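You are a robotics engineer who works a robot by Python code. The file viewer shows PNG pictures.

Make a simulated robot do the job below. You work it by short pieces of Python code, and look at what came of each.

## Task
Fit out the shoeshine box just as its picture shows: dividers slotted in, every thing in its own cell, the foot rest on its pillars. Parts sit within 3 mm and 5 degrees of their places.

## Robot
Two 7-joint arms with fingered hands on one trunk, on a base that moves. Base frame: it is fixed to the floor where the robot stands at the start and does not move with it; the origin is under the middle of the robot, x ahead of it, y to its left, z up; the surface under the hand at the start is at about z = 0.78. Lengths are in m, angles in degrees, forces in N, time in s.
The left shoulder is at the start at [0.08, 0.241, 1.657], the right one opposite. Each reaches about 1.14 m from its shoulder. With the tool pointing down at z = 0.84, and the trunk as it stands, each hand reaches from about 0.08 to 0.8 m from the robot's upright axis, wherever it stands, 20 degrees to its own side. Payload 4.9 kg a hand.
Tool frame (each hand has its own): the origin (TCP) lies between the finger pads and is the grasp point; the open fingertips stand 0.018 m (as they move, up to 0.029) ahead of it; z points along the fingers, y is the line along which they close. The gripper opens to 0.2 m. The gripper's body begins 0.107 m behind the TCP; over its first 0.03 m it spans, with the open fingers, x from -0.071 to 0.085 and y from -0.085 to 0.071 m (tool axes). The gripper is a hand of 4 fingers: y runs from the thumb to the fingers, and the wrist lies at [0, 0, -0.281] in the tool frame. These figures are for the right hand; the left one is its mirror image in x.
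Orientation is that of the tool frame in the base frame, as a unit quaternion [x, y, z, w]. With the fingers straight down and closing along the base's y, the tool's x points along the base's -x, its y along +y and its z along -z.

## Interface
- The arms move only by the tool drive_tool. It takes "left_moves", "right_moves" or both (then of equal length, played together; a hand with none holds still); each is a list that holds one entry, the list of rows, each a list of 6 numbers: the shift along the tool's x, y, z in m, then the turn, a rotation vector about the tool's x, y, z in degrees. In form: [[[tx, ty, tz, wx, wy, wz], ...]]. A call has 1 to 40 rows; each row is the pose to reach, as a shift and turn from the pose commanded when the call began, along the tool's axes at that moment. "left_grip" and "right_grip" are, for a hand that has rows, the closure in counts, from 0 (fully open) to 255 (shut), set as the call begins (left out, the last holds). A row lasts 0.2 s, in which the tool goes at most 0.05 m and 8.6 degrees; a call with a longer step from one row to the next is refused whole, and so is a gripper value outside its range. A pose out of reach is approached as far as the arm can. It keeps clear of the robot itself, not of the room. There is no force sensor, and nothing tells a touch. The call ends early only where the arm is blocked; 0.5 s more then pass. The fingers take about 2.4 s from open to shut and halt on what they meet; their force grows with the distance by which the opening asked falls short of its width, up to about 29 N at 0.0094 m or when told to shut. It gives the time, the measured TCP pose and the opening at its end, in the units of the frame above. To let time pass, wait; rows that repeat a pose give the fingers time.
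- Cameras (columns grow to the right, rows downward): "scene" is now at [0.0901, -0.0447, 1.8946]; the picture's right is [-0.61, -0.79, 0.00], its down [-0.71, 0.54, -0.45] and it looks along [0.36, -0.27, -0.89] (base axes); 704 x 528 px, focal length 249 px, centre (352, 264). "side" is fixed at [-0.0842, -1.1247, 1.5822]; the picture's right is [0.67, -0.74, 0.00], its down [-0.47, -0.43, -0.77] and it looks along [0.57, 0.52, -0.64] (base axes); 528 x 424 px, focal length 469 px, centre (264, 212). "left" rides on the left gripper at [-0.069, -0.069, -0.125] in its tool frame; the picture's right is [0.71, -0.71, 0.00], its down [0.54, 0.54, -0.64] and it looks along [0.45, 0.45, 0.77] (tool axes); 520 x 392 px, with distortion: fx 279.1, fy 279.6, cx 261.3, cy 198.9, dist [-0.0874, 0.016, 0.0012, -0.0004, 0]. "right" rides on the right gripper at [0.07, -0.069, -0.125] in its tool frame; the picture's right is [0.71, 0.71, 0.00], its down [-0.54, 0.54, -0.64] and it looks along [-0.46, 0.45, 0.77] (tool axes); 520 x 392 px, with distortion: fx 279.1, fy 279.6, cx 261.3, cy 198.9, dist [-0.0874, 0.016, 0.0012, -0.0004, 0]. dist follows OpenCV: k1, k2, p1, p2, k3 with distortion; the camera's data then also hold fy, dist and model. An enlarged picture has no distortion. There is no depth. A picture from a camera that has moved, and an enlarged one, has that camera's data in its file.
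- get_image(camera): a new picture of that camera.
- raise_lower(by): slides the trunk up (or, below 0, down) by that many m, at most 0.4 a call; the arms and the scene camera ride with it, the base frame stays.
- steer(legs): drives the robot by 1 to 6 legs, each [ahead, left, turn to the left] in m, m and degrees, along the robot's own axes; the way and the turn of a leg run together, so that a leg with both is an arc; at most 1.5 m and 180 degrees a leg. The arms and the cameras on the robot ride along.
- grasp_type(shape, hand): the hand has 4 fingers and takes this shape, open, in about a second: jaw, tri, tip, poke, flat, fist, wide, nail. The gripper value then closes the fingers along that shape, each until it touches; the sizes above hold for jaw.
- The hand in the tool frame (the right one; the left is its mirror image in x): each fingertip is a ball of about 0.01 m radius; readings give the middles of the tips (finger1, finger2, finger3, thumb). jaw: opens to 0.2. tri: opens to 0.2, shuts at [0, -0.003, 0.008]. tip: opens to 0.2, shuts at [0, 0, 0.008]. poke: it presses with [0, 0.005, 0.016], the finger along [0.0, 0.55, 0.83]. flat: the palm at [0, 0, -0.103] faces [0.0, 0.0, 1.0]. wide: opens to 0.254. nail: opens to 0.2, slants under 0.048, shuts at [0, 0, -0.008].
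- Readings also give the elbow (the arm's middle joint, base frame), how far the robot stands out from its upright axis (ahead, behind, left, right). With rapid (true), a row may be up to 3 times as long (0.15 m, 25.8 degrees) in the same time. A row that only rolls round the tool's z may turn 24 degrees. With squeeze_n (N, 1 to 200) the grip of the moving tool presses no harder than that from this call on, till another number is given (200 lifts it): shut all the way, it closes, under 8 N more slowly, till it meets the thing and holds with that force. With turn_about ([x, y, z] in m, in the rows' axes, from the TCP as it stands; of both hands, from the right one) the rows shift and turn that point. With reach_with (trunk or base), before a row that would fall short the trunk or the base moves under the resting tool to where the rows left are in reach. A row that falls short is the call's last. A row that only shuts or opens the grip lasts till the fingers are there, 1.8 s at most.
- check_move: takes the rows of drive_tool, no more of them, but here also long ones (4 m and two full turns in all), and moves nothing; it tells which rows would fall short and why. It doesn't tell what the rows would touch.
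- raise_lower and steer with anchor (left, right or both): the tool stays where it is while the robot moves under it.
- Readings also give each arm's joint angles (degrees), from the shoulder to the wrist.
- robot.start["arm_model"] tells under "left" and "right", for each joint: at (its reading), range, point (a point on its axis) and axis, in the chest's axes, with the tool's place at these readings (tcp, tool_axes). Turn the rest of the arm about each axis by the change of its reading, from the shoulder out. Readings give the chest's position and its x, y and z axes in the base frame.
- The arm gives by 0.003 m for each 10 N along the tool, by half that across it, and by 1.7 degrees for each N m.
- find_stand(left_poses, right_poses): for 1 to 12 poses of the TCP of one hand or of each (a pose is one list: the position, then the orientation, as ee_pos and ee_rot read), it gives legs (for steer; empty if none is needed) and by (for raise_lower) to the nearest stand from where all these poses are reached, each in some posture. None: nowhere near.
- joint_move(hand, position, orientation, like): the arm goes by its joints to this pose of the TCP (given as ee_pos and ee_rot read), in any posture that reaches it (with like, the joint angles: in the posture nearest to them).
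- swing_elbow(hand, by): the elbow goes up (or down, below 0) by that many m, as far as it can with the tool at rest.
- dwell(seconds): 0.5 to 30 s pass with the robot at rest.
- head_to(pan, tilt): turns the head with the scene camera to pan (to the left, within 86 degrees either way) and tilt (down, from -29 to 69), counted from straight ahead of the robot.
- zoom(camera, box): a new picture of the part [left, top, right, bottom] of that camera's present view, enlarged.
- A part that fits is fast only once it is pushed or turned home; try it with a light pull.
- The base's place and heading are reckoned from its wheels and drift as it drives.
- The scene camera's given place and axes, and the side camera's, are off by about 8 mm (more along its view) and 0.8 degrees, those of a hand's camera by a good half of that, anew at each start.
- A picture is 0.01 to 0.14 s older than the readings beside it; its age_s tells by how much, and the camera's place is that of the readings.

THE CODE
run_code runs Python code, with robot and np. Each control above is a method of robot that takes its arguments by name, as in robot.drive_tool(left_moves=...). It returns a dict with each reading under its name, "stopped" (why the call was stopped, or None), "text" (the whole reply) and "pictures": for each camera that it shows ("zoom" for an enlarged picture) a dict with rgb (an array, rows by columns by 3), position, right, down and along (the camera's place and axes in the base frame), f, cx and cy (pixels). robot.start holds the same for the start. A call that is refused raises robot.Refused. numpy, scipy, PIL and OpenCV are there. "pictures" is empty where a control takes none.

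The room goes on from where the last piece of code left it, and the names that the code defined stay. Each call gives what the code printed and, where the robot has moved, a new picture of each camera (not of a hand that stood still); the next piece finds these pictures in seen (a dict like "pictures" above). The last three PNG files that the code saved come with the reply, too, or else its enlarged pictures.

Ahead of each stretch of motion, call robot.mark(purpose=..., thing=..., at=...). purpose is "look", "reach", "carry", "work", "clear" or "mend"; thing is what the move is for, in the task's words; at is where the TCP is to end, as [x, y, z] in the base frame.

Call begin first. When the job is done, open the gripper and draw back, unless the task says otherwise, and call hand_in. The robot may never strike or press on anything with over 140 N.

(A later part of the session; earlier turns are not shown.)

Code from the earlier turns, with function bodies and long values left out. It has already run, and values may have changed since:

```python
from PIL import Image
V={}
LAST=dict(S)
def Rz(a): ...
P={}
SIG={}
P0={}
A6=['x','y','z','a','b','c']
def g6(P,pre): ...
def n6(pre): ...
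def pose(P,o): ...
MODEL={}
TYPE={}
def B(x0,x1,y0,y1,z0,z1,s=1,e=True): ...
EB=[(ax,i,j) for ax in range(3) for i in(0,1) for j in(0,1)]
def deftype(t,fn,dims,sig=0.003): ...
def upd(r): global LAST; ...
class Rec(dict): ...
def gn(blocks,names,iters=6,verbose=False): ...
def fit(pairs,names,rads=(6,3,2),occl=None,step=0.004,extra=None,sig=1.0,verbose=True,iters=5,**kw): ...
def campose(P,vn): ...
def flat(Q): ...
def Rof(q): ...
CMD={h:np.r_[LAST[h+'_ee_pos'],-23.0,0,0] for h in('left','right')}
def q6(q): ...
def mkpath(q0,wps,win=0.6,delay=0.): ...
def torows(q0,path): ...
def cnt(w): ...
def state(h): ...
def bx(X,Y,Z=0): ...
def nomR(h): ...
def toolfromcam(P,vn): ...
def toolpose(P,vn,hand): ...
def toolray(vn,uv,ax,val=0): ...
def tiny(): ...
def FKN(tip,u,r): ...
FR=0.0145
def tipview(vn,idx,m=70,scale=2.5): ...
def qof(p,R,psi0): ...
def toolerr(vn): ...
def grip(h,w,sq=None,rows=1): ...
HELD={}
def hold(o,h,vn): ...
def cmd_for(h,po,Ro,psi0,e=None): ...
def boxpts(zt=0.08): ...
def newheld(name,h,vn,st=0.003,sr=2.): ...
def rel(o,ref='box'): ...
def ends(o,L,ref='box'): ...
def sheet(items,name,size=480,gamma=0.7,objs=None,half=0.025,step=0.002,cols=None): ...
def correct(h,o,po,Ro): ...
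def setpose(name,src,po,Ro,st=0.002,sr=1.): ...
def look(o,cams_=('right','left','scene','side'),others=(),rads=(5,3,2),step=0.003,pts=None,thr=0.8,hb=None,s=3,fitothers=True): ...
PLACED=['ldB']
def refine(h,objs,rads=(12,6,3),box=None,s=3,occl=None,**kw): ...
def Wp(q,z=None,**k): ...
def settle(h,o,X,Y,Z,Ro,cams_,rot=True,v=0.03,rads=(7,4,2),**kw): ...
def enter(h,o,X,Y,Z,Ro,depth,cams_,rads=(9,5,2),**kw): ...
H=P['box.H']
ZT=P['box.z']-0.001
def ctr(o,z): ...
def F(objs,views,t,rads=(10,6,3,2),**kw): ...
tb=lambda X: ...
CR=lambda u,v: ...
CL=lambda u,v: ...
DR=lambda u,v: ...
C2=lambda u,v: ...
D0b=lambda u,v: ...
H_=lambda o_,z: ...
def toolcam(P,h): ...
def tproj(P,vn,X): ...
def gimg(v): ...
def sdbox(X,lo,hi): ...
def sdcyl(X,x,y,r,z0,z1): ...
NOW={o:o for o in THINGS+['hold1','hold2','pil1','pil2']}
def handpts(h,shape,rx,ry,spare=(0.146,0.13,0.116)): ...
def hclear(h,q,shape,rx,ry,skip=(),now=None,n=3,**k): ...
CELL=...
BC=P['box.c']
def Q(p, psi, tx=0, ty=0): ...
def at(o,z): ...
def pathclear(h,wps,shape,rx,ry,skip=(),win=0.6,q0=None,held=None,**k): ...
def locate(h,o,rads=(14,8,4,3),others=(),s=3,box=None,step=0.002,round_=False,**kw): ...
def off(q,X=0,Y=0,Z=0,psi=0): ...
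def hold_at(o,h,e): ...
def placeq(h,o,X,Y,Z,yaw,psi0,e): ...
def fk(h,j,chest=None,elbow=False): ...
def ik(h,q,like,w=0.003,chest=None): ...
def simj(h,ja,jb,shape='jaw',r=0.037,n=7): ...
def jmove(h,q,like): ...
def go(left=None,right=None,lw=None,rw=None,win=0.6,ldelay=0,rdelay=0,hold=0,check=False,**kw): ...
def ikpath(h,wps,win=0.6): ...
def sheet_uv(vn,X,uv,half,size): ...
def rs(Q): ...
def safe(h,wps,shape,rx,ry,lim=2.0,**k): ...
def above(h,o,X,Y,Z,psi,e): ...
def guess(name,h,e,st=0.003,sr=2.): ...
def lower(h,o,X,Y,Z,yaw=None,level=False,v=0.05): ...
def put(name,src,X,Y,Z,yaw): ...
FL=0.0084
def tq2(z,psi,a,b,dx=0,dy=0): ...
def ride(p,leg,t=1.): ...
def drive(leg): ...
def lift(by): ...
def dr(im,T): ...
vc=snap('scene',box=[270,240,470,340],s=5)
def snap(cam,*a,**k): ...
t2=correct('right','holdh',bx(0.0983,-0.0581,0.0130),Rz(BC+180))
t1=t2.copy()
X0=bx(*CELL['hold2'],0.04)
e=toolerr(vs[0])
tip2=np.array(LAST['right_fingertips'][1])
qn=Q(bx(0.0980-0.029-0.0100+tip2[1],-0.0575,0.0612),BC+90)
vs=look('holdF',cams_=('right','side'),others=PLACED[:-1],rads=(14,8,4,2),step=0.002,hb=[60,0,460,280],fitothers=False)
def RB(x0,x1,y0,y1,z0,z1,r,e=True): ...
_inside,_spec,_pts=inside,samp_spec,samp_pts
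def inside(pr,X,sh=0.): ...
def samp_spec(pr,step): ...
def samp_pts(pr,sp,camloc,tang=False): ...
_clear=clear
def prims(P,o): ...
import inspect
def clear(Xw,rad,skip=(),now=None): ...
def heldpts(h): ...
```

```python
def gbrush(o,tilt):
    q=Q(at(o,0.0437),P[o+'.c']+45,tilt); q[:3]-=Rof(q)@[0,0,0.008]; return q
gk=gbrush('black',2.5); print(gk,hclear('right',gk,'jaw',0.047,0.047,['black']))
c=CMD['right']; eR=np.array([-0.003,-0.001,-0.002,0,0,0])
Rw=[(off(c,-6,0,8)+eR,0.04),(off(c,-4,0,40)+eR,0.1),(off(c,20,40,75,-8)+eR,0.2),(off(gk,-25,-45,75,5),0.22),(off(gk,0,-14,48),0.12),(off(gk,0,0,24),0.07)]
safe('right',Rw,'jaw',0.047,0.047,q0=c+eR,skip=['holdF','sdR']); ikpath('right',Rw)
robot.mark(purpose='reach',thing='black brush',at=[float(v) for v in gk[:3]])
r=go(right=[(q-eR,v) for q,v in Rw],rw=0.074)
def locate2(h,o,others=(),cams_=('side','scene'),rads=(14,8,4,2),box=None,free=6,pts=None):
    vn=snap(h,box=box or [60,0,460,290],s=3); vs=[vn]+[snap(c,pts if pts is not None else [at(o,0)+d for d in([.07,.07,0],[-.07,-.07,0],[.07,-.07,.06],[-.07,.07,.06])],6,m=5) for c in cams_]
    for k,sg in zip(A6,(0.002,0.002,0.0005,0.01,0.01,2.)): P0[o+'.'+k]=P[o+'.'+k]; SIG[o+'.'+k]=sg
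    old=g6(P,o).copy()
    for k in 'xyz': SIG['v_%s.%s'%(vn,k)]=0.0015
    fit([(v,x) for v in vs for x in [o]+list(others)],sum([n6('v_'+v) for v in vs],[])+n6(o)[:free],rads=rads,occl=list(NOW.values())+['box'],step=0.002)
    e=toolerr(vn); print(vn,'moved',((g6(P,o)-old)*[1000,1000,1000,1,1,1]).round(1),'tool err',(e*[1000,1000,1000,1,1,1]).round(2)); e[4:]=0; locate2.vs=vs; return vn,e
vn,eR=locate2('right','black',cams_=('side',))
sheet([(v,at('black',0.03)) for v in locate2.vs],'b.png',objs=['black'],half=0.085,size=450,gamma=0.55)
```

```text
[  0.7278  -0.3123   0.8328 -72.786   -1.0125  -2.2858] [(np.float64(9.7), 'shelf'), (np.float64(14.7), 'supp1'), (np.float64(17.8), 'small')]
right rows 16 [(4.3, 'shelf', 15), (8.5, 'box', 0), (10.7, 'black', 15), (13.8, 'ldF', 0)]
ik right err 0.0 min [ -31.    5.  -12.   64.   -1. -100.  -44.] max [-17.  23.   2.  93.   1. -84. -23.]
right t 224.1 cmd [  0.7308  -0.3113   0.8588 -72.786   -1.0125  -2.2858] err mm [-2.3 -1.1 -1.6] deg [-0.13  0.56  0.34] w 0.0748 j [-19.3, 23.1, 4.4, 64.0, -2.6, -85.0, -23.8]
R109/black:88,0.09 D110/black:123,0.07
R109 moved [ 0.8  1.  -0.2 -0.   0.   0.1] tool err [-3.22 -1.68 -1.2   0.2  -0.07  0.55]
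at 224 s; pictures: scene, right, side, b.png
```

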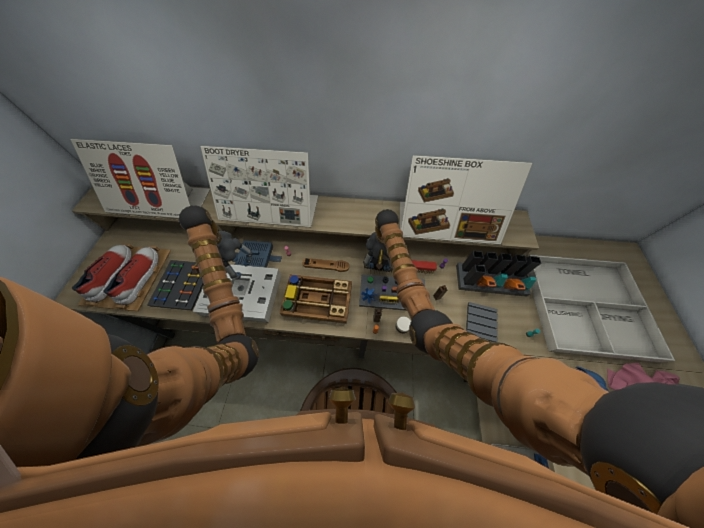

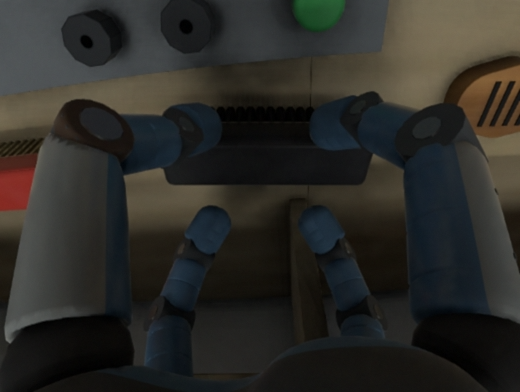

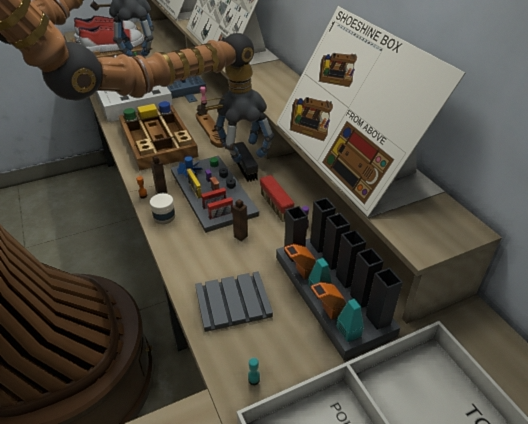

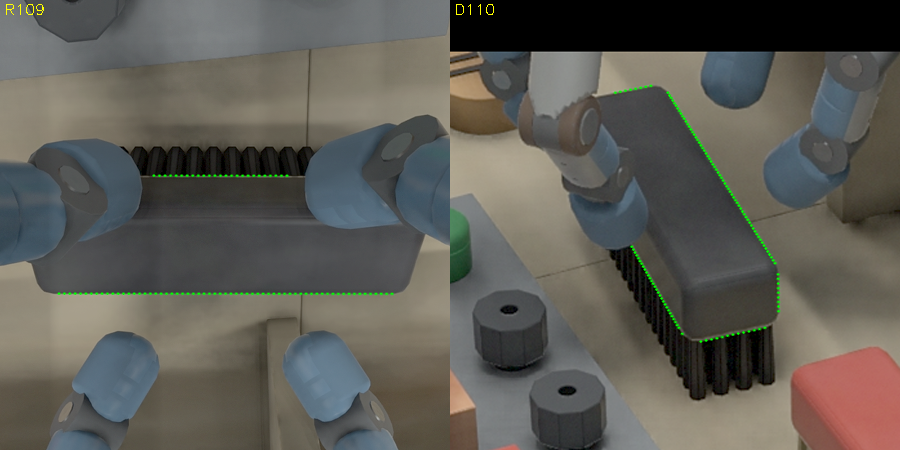

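```python
gk=gbrush('black',2.5)
r=go(right=[(gk-eR,0.05)],win=0.4); hold_at('black','right',eR); grip('right',0,14)
c=CMD['right']; eb=np.array([-0.0035,-0.001,-0.002,0.1,0,0])
tq=placeq('right','black',*CELL['black'],H+0.007,BC,-69,eb); print(tq)
Rw=[(off(c,0,-2,22),0.08),(off(c,-5,-25,55),0.12),(off(c,-60,-80,92,2),0.2),(off(tq,70,60,42),0.22),(off(tq,0,0,28),0.15),(tq,0.06)]
safe('right',[(q+eR,v) for q,v in Rw],'jaw',0.041,0.041,held=heldpts('right'),skip=['table'],q0=c+eR); ikpath('right',Rw)
robot.mark(purpose='carry',thing='black brush',at=[float(v) for v in off(tq,0,0,-39)[:3]])
r=go(right=Rw); print(LAST['right_fingertips'])
guess('blackh','right',eb)
vs=look('blackh',cams_=('right','scene','side'),others=PLACED,rads=(14,8,4,2),step=0.002,hb=[60,0,460,280],fitothers=False); e=toolerr(vs[0]); print(e*1000)
p,R=toolfromcam(P,vs[0]); print('tips z',tb(p+np.array(LAST['right_fingertips'])@R.T)[:,2])
X0=bx(*CELL['black'],0.07); sheet([(v,X0) for v in vs],'b.png',objs=['box','blackh'],half=0.085,size=420,gamma=0.55)
```

```text
right t 225.6 cmd [  0.7318  -0.3097   0.834  -72.9229  -1.0125  -2.2858] err mm [-2.2  0.6 -1.8] deg [-0.13  0.56  0.48] w 0.0748 j [-19.3, 24.1, 4.2, 58.9, -2.6, -80.8, -23.5]
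grip t 227.3 0.0561 [[0.0321, -0.0043, 0.0069], [-0.0041, 0.0324, 0.0051], [-0.0325, 0.005, 0.0065], [0.0004, -0.0356, 0.0054]]
[  0.6038   0.0341   0.8846 -68.99    -0.8556  -2.3488]
right rows 18 [(9.0, 'sdR', 17), (9.6, 'box', 17), (9.7, 'sdL', 17), (9.9, 'ldF', 17)]
ik right err 0.0 min [-45.  13.  -8.  61.  -2. -99. -23.] max [-19.  24.   4.  87.   0. -82.  11.]
right t 231.4 cmd [  0.6038   0.0341   0.8846 -68.99    -0.8556  -2.3488] err mm [-4.2  0.7 -1.2] deg [-0.15  0.68  0.01] w 0.0565 j [-45.0, 15.1, -9.2, 79.2, 0.5, -92.9, 11.2]
[[0.0326, -0.0031, 0.0065], [-0.0041, 0.0322, 0.0054], [-0.0321, 0.0039, 0.0058], [0.0004, -0.0356, 0.0054]]
R111/box:526,0.21 R111/blackh:59,0.32 C112/box:334,0.16 D113/box:1263,0.21 D113/blackh:76,0.20
blackh (array([-11.3345, -57.5138,  52.1293]), array([ 0.1528, -0.0897, -0.9355])) sd [np.float64(0.57), np.float64(0.46), np.float64(0.17), np.float64(0.32), np.float64(0.56), np.float64(0.13)]
[  -3.8076   -1.6779   -2.2951 -115.4846 -157.1821  624.7543]
tips z [92.8 95.7 95.4 94.1]
at 231 s; pictures: scene, right, side, b.png
```

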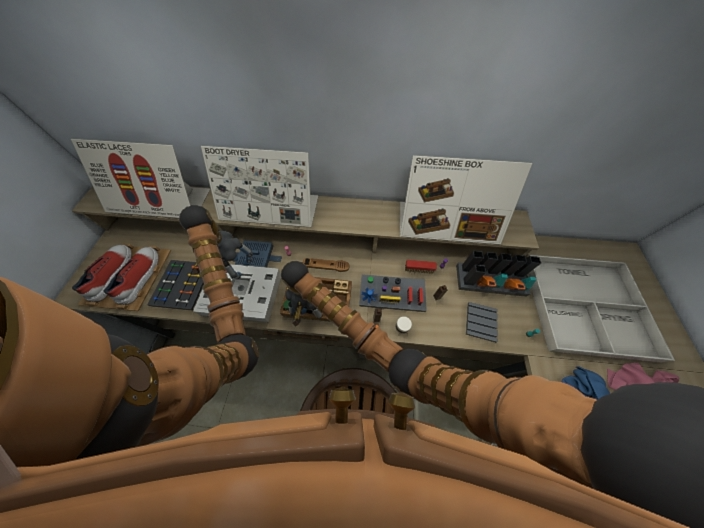

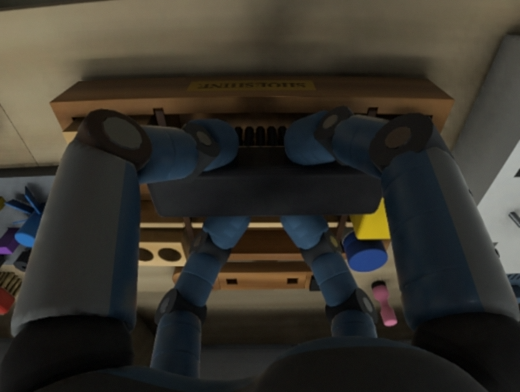

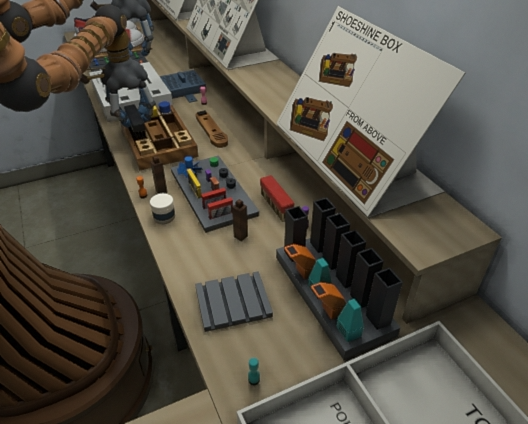

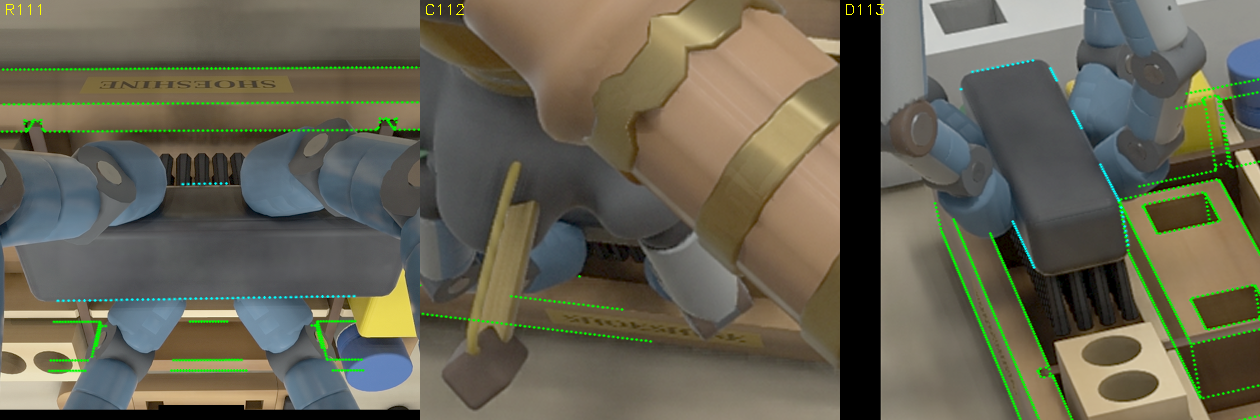

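```python
def refit(o,vs,fr=0.006,rads=(8,4,2),**kw):
    global FR
    FR=fr
    try: sd=fit([(v,o) for v in vs],n6(o),rads=rads,occl=look.occ,step=0.002,thr=0.8,**kw)
    finally: FR=0.0145
    print(o,rel(o),'sd',[round(float(sd[n])*(1000 if i<3 else 1),2) for i,n in enumerate(n6(o))])
refit('blackh',[vs[0],vs[2]])
FR=0.006; sheet([(v,X0) for v in (vs[0],vs[2])],'b.png',objs=['blackh'],half=0.085,size=450,gamma=0.55); FR=0.0145
```

```text
R111/blackh:90,0.63 D113/blackh:128,0.32
blackh (array([-10.2307, -57.5025,  52.7515]), array([ 0.1641,  0.1566, -0.891 ])) sd [0.3, 0.16, 0.09, 0.22, 0.44, 0.09]
at 231 s; pictures: b.png
```

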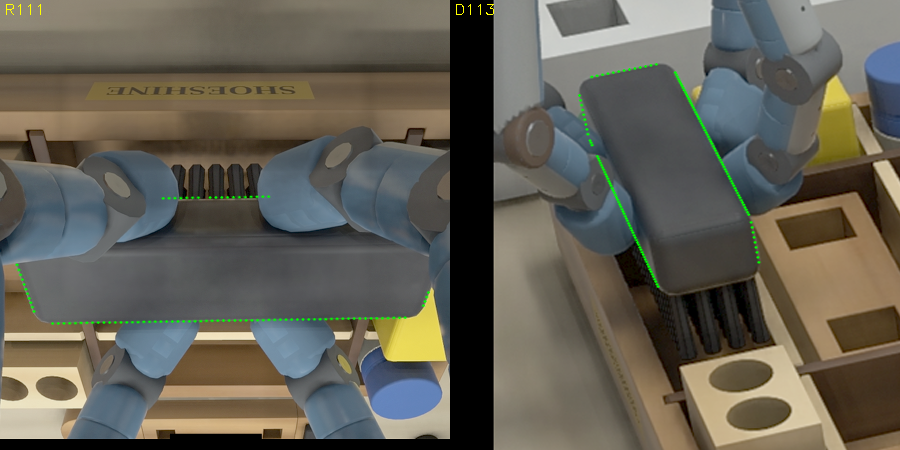

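```python
lower('right','blackh',-0.0100,-0.0580,0.0118,BC,level=True)
grip('right',0.074); put('blackP','black',-0.010,-0.058,FL,BC)
gk=gbrush('red',3.5); print(gk,hclear('right',gk,'jaw',0.047,0.047,['red']))
c=CMD['right']; eR=np.array([-0.003,-0.0015,-0.0015,0.1,0,0])
Rw=[(off(c,0,0,35)+eR,0.1),(off(c,50,50,85)+eR,0.2),(off(gk,-90,-70,85),0.22),(off(gk,-15,-35,66),0.15),(off(gk,0,-12,42),0.1),(off(gk,0,-3,24),0.06)]
safe('right',Rw,'jaw',0.047,0.047,q0=c+eR,skip=['blackP','box','ldF']); ikpath('right',Rw)
robot.mark(purpose='reach',thing='red brush',at=[float(v) for v in gk[:3]])
r=go(right=[(q-eR,v) for q,v in Rw])
FR=0.009; vn,eR=locate2('right','red',others=['purple'],cams_=('side',)); FR=0.0145
vc=snap('scene',boxpts(),6,m=5); vd=snap('side',boxpts(),6,m=5); fit([(vc,'box'),(vd,'box')],n6('v_'+vc),rads=(6,3),occl=PLACED,verbose=False)
for o in('blackP','yellowP','holdF','holdB'): fit([(vc,o),(vd,o)],n6(o),rads=(6,4,2),occl=PLACED+['box'],step=0.002); print(rel(o))
sheet([(vn,at('red',0.03)),(vc,bx(0,-0.02,0.04))],'b.png',objs=['red','blackP'],half=0.1,size=450,gamma=0.55)
```

```text
corr [-0.7 -0.8 -2.  -0.2  0.9 -0.2]
right t 233.5 cmd [  0.6031   0.0333   0.8437 -69.174    0.0234  -2.5712] err mm [-4.   0.2 -1.9] deg [-0.09  0.66  0.2 ] w 0.0575 j [-44.8, 15.0, -9.2, 73.8, 1.2, -86.8, 11.0]
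grip t 235.0 0.0758 [[0.0425, 0.0004, 0.0062], [0.0005, 0.0403, 0.0058], [-0.0416, 0.0, 0.0056], [0.0002, -0.0462, 0.0066]]
[  0.6594  -0.4932   0.8328 -67.7453  -1.4174  -3.2001] [(np.float64(8.6), 'shelf'), (np.float64(12.3), 'card0'), (np.float64(25.8), 'gtray')]
right rows 22 [(5.5, 'shelf', 21), (11.3, 'red', 21), (14.0, 'card0', 21), (29.6, 'sdR', 0)]
ik right err 0.0 min [-44.   9.  -9.  70.  -3. -99. -49.] max [ -6.  19.  11.  93.   1. -85.  10.]
right t 240.0 cmd [  0.6597  -0.4904   0.8583 -67.8453  -1.4174  -3.2001] err mm [-1.2 -1.4 -2.5] deg [0.14 0.47 0.02] w 0.0734 j [-7.2, 18.8, 12.5, 70.6, -3.9, -85.9, -48.4]
R114/red:98,0.19 D115/red:113,0.12 D115/purple:56,0.32
R114 moved [ 0.4  0.2 -0.2  0.   0.  -0. ] tool err [-3.59 -0.28 -0.81 -0.09  0.09  0.48]
C116/blackP:170,0.29 D117/blackP:113,0.26
(array([ -9.2677, -58.8409,   8.753 ]), array([ 0.5574, -0.583 ,  0.9482]))
C116/yellowP:75,0.27
(array([-109.7689,    0.1142,    7.9   ]), array([90.8171, -0.4971,  0.3018]))
C116/holdF:205,0.15 D117/holdF:197,0.18
(array([ 99.3605, -57.1969,   8.6284]), array([0.222 , 0.0715, 0.3438]))
C116/holdB:227,0.15 D117/holdB:196,0.19
(array([97.6924, 59.9943,  8.599 ]), array([-0.0846,  0.3677,  0.1161]))
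at 240 s; pictures: scene, right, side, b.png
```

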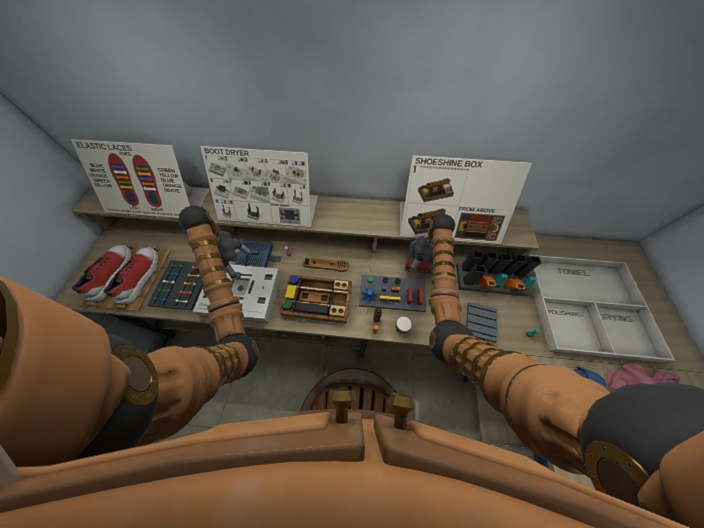

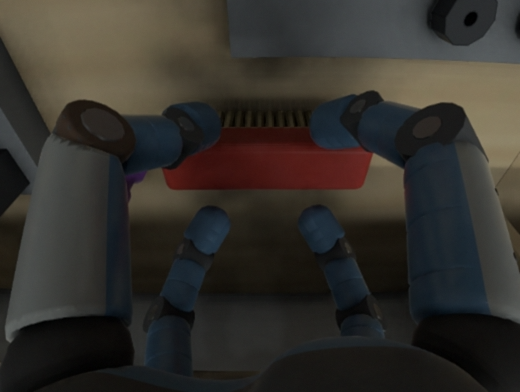

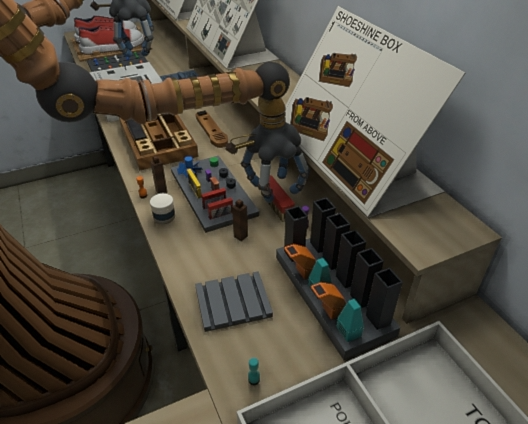

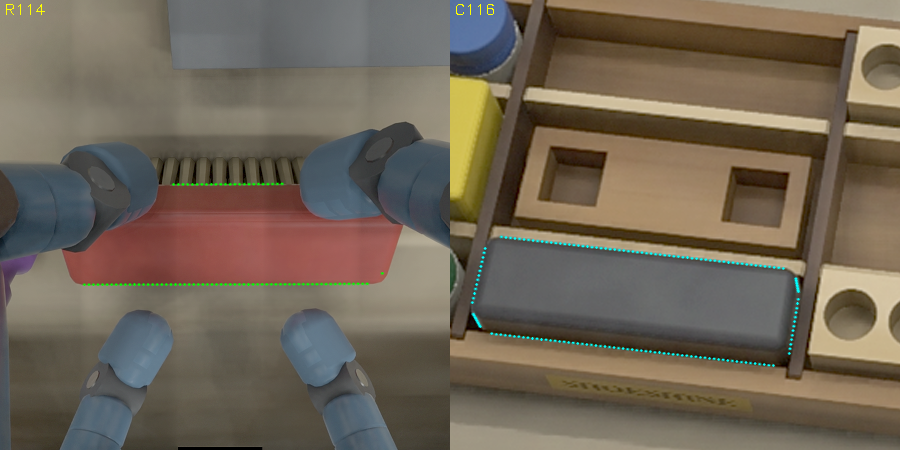

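```python
gk=gbrush('red',3.5); gk[2]+=0.0005
r=go(right=[(off(gk,0,0,17)-eR,0.04),(gk-eR,0.05)],win=0.3); hold_at('red','right',eR); grip('right',0,12)
c=CMD['right']; eb=np.array([-0.0038,-0.0015,-0.0022,-0.1,0,0])
tq=placeq('right','red',*CELL['red'],H+0.005,BC,-69,eb); print(tq)
Rw=[(off(c,0,-3,20),0.08),(off(c,-10,-25,48),0.12),(off(c,-70,-60,78),0.2),(off(tq,110,50,42),0.22),(off(tq,0,0,30),0.15),(tq,0.06)]
safe('right',[(q+eR,v) for q,v in Rw],'jaw',0.041,0.041,held=heldpts('right'),skip=['table'],q0=c+eR); ikpath('right',Rw)
robot.mark(purpose='carry',thing='red brush',at=[float(v) for v in off(tq,0,0,-36)[:3]])
r=go(right=Rw); print(LAST['right_fingertips'])
guess('redh','right',eb)
vs=look('redh',cams_=('right','scene','side'),others=PLACED,rads=(14,8,4,2),step=0.002,hb=[60,0,460,280],fitothers=False); e=toolerr(vs[0]); print(e*1000)
refit('redh',vs)
p,R=toolfromcam(P,vs[0]); print('tips z',tb(p+np.array(LAST['right_fingertips'])@R.T)[:,2])
X0=bx(*CELL['red'],0.07); FR=0.006; sheet([(v,X0) for v in vs],'b.png',objs=['redh'],half=0.085,size=420,gamma=0.55); FR=0.0145
```

```text
right t 241.5 cmd [  0.6634  -0.4927   0.8341 -67.6794  -1.4174  -3.2001] err mm [-1.6 -2.  -1.2] deg [-0.32 -0.19  0.36] w 0.0734 j [-6.8, 19.6, 12.3, 66.2, -4.0, -81.3, -48.8]
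grip t 242.6 0.0565 [[0.0349, -0.0021, 0.007], [-0.0021, 0.0359, 0.0067], [-0.0366, 0.0023, 0.0064], [0.0003, -0.0345, 0.0067]]
[  0.7104  -0.0125   0.883  -68.79    -1.4799  -3.1718]
right rows 21 [(7.6, 'sdL', 20), (8.5, 'box', 20), (8.5, 'ldB', 20), (9.1, 'sdR', 20)]
ik right err 0.0 min [-43.  12.  -2.  63.  -4. -96. -49.] max [ -7.  26.  12.  87.  -2. -83.   1.]
right t 247.3 cmd [  0.7104  -0.0125   0.883  -68.79    -1.4799  -3.1718] err mm [-3.5  1.5 -2.4] deg [-0.02  0.59  0.23] w 0.0543 j [-42.7, 25.7, -2.1, 63.2, -1.5, -86.8, 1.7]
[[0.0329, -0.0033, 0.0068], [-0.0028, 0.0333, 0.0056], [-0.035, 0.0047, 0.0065], [0.0001, -0.0349, 0.0068]]
R118/box:506,0.34 R118/redh:64,0.39 C119/box:809,0.15 D120/box:1159,0.21 D120/redh:83,0.29
redh (array([-12.1965,  59.8572,  48.2577]), array([ 1.7597,  0.2305, -0.8504])) sd [np.float64(0.9), np.float64(0.53), np.float64(0.29), np.float64(0.41), np.float64(0.87), np.float64(0.15)]
[ -3.3128  -1.6394  -3.3914  27.0443 -34.0328 705.4488]
R118/redh:85,0.38 C119/redh:1,0.05 D120/redh:115,0.33
redh (array([-11.6912,  59.7042,  48.4476]), array([ 1.8218,  0.2454, -0.8758])) sd [0.39, 0.21, 0.11, 0.25, 0.59, 0.11]
tips z [89.3 93.  92.6 89.6]
at 247 s; pictures: scene, right, side, b.png
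```

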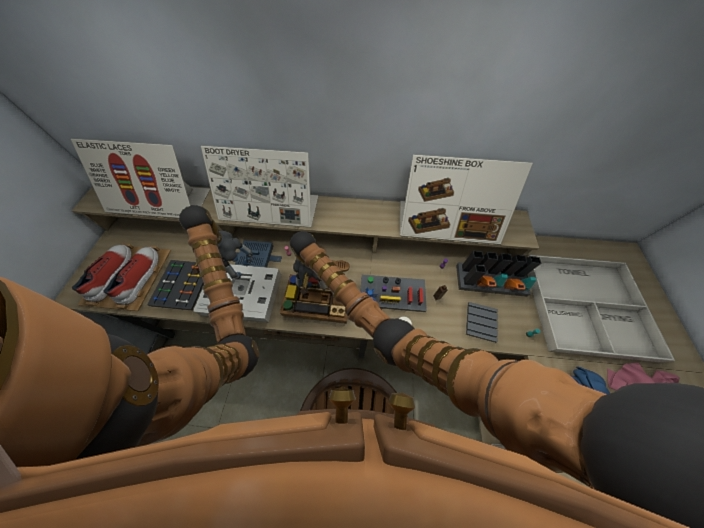

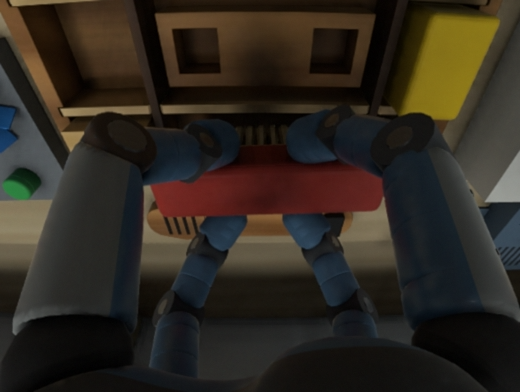

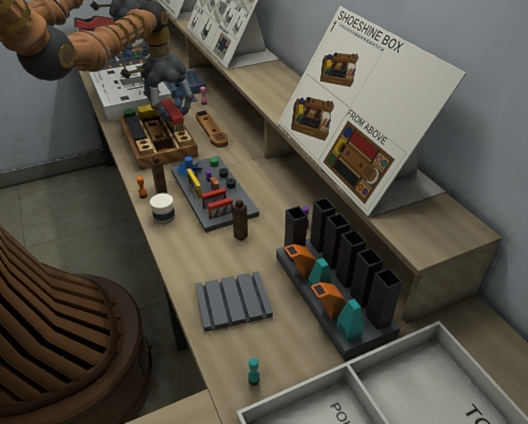

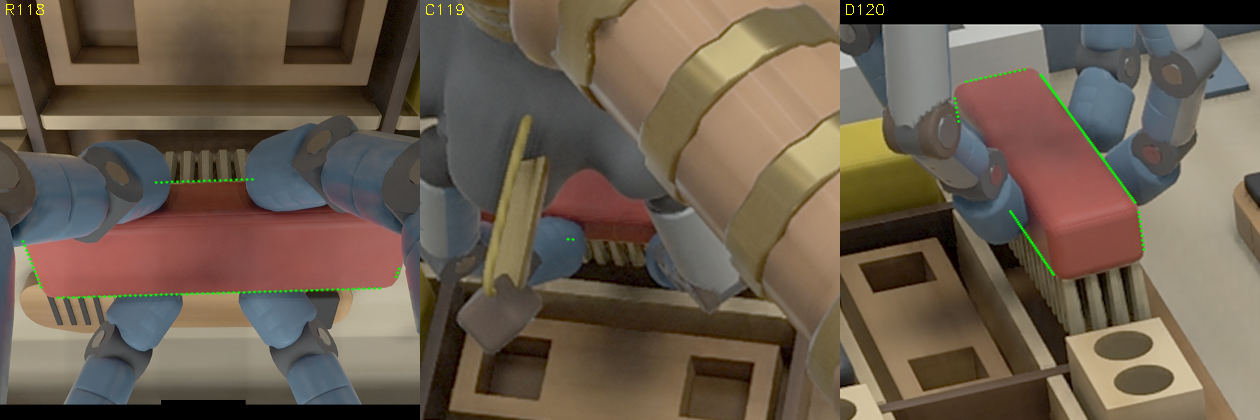

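```python
print(CMD, HELD.keys(), NOW, PLACED)
tiny()
```

```text
{'left': array([   0.8077,    0.273 ,    0.9728, -173.9527,    0.    ,    0.    ]), 'right': array([  0.7104,  -0.0125,   0.883 , -68.79  ,  -1.4799,  -3.1718])} dict_keys(['right', 'left']) {'white': 'white', 'orange': 'orange', 'purple': 'purple', 'teal': 'teal', 'pink': 'pink', 'pil1': 'pil1', 'pil2': 'pil2', 'ldB': 'ldB', 'ldF': 'ldF', 'sdL': 'sdL', 'sdR': 'sdR', 'rest': 'rest', 'greenP': 'greenP', 'blueP': 'blueP', 'yellowP': 'yellowP', 'holdB': 'holdB', 'holdF': 'holdF', 'blackP': 'blackP'} ['ldB', 'ldF', 'sdL', 'sdR', 'greenP', 'blueP', 'yellowP', 'holdB', 'holdF', 'blackP']
at 247 s; pictures: z.png
```

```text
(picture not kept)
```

```python
tiny()
```

```text
at 247 s; pictures: z.png
```

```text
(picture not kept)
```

```python
robot.mark(purpose='carry',thing='red brush',at=[round(float(x),3) for x in bx(-0.010,0.058,0.064)])
lower('right','redh',-0.0100,0.0582,0.0116,BC,level=True)
setpose('redh','redh',bx(-0.0100,0.0582,0.0116),Rz(BC))
vs=look('redh',cams_=('right','scene','side'),others=PLACED,rads=(7,4,2),hb=[60,0,460,280])
sheet([(v,bx(-0.01,0.058,0.04)) for v in vs],'a.png',objs=['redh','box','ldB'],half=0.07,size=600)
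```

```text
corr [-2.2 -1.8 -2.  -1.8  0.8 -0.1]
right t 249.4 cmd [  0.7082  -0.0143   0.8461 -70.6388  -0.6768  -3.2867] err mm [-2.8 -0.6  1.4] deg [-0.47 -0.11  0.  ] w 0.0549 j [-42.7, 25.8, -1.9, 58.3, -1.6, -81.3, 3.6]
R121/box:289,0.39 R121/ldB:48,0.20 R121/ldF:67,0.16 R121/sdL:45,0.16 R121/sdR:48,0.21 R121/blueP:7,0.79 R121/yellowP:4,0.49 R121/holdB:5,0.34 R121/redh:12,1.21 C122/box:549,0.18 C122/ldB:34,0.66 C122/ldF:94,0.31 C122/sdL:98,0.27 C122/sdR:38,0.66 C122/greenP:76,0.32 C122/blueP:46,0.24 C122/yellowP:48,0.27 C122/holdF:42,0.15 C122/blackP:112,0.30 D123/box:762,0.21 D123/ldB:116,0.31 D123/ldF:159,0.26 D123/sdL:40,0.31 D123/sdR:84,0.40 D123/greenP:59,0.91 D123/blueP:23,0.61 D123/yellowP:20,0.71 D123/holdB:131,0.21 D123/holdF:133,0.16 D123/blackP:99,0.22 D123/redh:35,0.53
redh (array([-12.8244,  57.0269,  13.099 ]), array([-0.3797, -0.1063,  1.3223])) sd [np.float64(0.99), np.float64(1.18), np.float64(0.68), np.float64(0.69), np.float64(0.89), np.float64(0.38)]
at 249 s; pictures: scene, right, side, a.png
```

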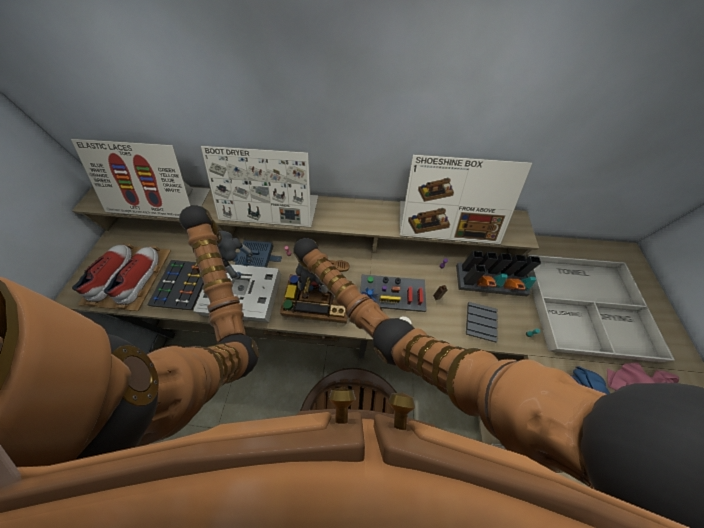

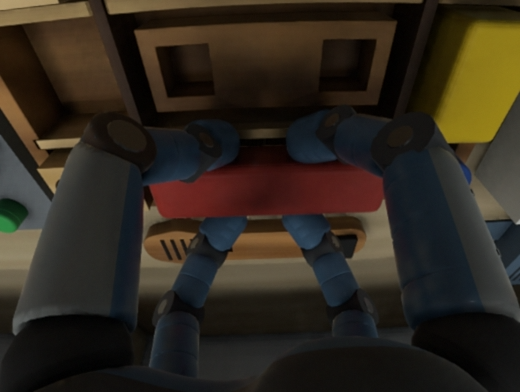

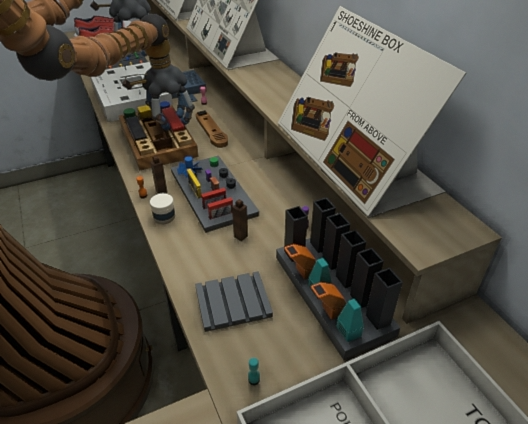

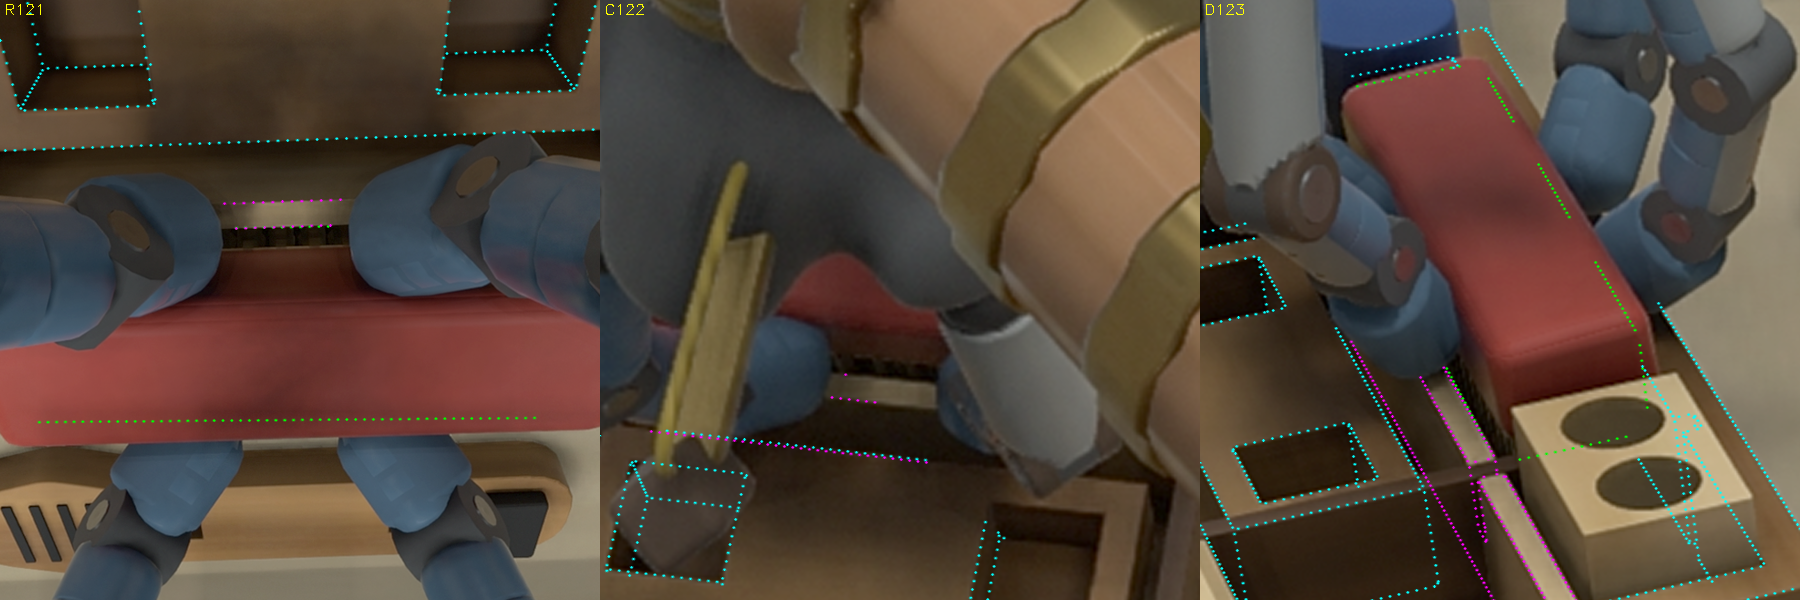

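```python
print(prims(P,'redh')); print(LAST['right_fingertips'])
vs=look.vs
sheet([(v,bx(-0.01,0.058,0.04)) for v in vs],'a.png',objs=[],half=0.085,size=640,gamma=0.6)
sheet([(v,bx(-0.01,0.058,0.04)) for v in vs],'b.png',objs=['redh','box','ldB'],half=0.085,size=640,gamma=0.6)
print(toolerr(vs[0]))
```

```text
[('r', array([-0.0682, -0.0185,  0.023 ]), array([0.0682, 0.0185, 0.0517]), 1, np.float64(0.005123450714351613)), ('b', array([-0.066, -0.015,  0.   ]), array([0.066, 0.015, 0.025]), 1, False)]
[[0.033, -0.0028, 0.0057], [-0.0028, 0.0333, 0.0056], [-0.035, 0.0047, 0.0065], [0.0001, -0.0349, 0.0068]]
[-0.0025 -0.0022  0.0007 -0.0536 -0.4869 -0.0377]
at 249 s; pictures: a.png, b.png
```

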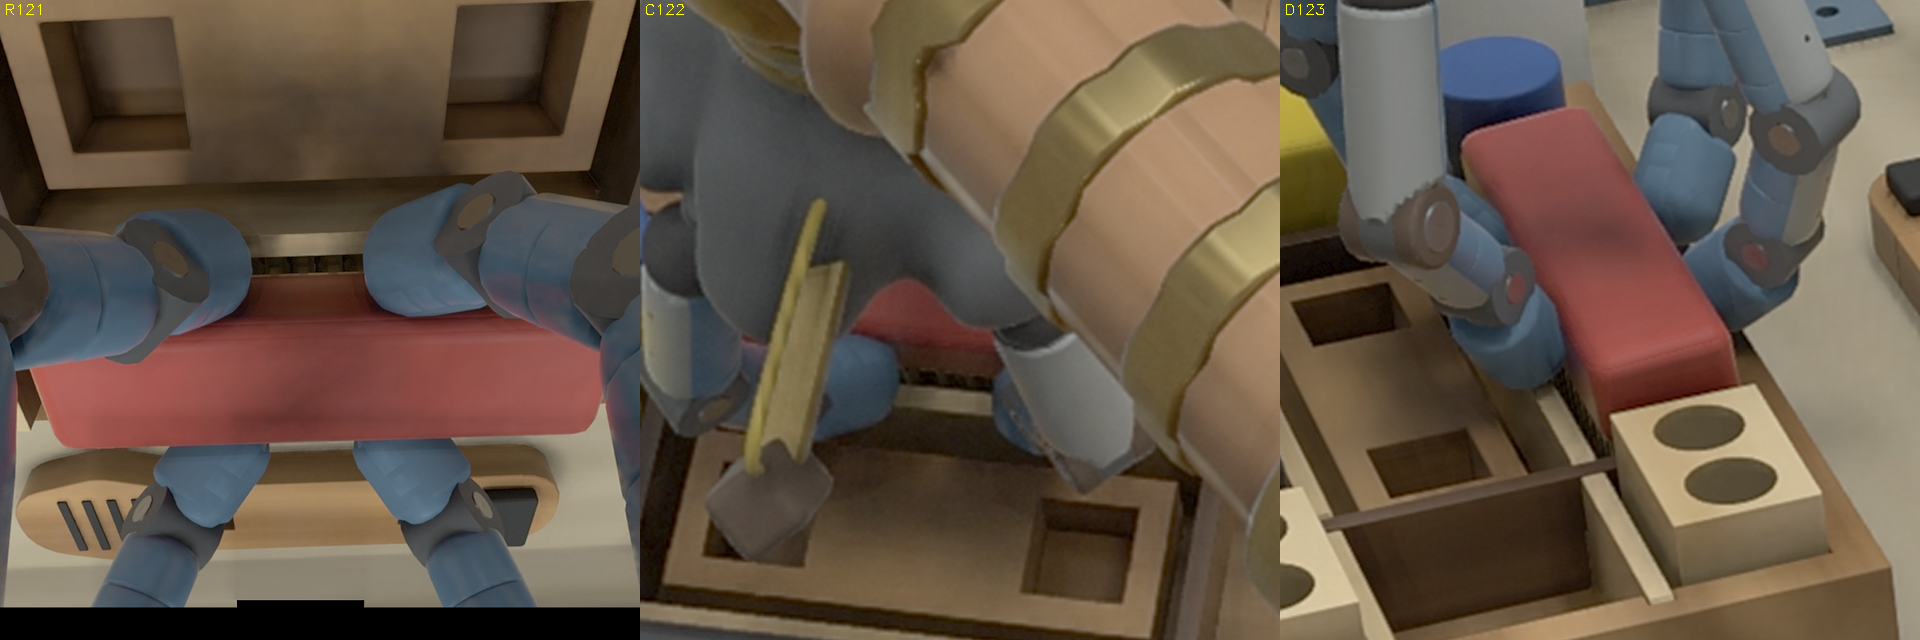

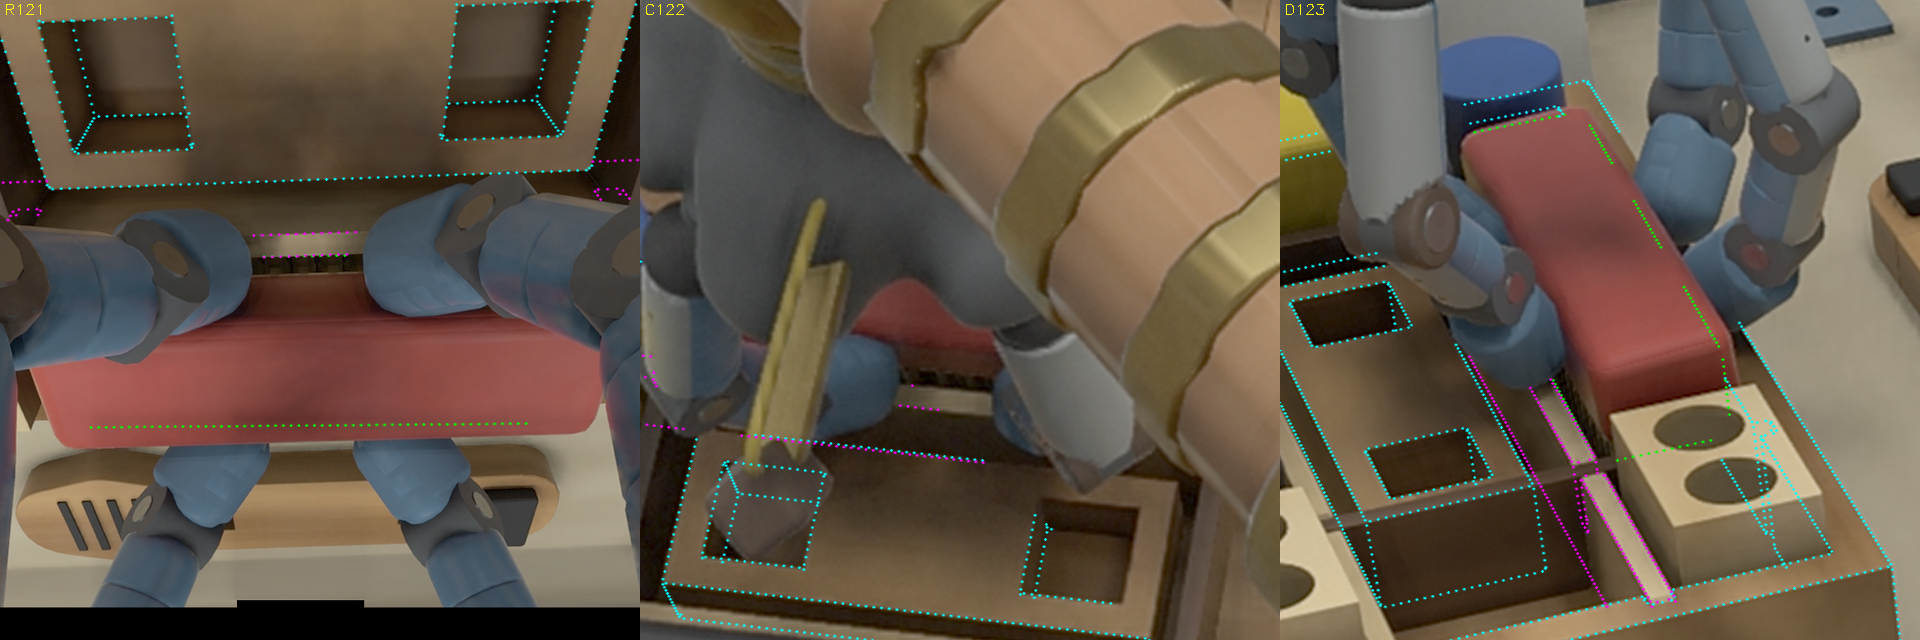

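```python
print(list(V)[-10:])
occ=look.occ; vn=sum([n6('v_'+v) for v in vs],[])
for X0,Y0,Z0 in[(-0.010,0.058,0.0186),(-0.012,0.060,0.016),(-0.008,0.060,0.0186)]:
    setpose('redh','redh',bx(X0,Y0,Z0),Rz(BC),0.004,3.)
    fit([(v,ob) for v in vs for ob in ['box','redh']],vn+n6('redh'),rads=(10,6,3,2),occl=occ,step=0.002)
    print(rel('redh'))
sheet([(v,bx(-0.01,0.058,0.04)) for v in vs],'b.png',objs=['redh']+occ[:-1],half=0.085,size=640,gamma=0.6)
prev=[v for v in V if v[0]=='R'][-2]; print(prev, V[prev]['rgb'].shape, V[vs[0]]['rgb'].shape)
Image.fromarray(np.vstack([(255*(V[v]['rgb']/255.)**0.6).astype(np.uint8) for v in (prev,vs[0])])).save('a.png')
```

```text
['R114', 'D115', 'C116', 'D117', 'R118', 'C119', 'D120', 'R121', 'C122', 'D123']
R121/box:435,0.32 R121/redh:66,0.41 C122/box:814,0.15 D123/box:1132,0.21 D123/redh:83,0.28
(array([-10.2499,  60.4364,  16.6335]), array([0.4569, 1.896 , 0.386 ]))
R121/box:435,0.32 R121/redh:67,0.43 C122/box:814,0.15 D123/box:1132,0.21 D123/redh:82,0.19
(array([-11.209 ,  60.8057,  16.3908]), array([0.1211, 2.0897, 0.0546]))
R121/box:435,0.32 R121/redh:40,0.25 C122/box:814,0.15 D123/box:1132,0.21 D123/redh:100,0.25
(array([-1.8897, 59.2833, 21.2165]), array([0.4524, 2.9077, 0.0963]))
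R118 (909, 1329, 3) (909, 1329, 3)
at 249 s; pictures: b.png, a.png
```

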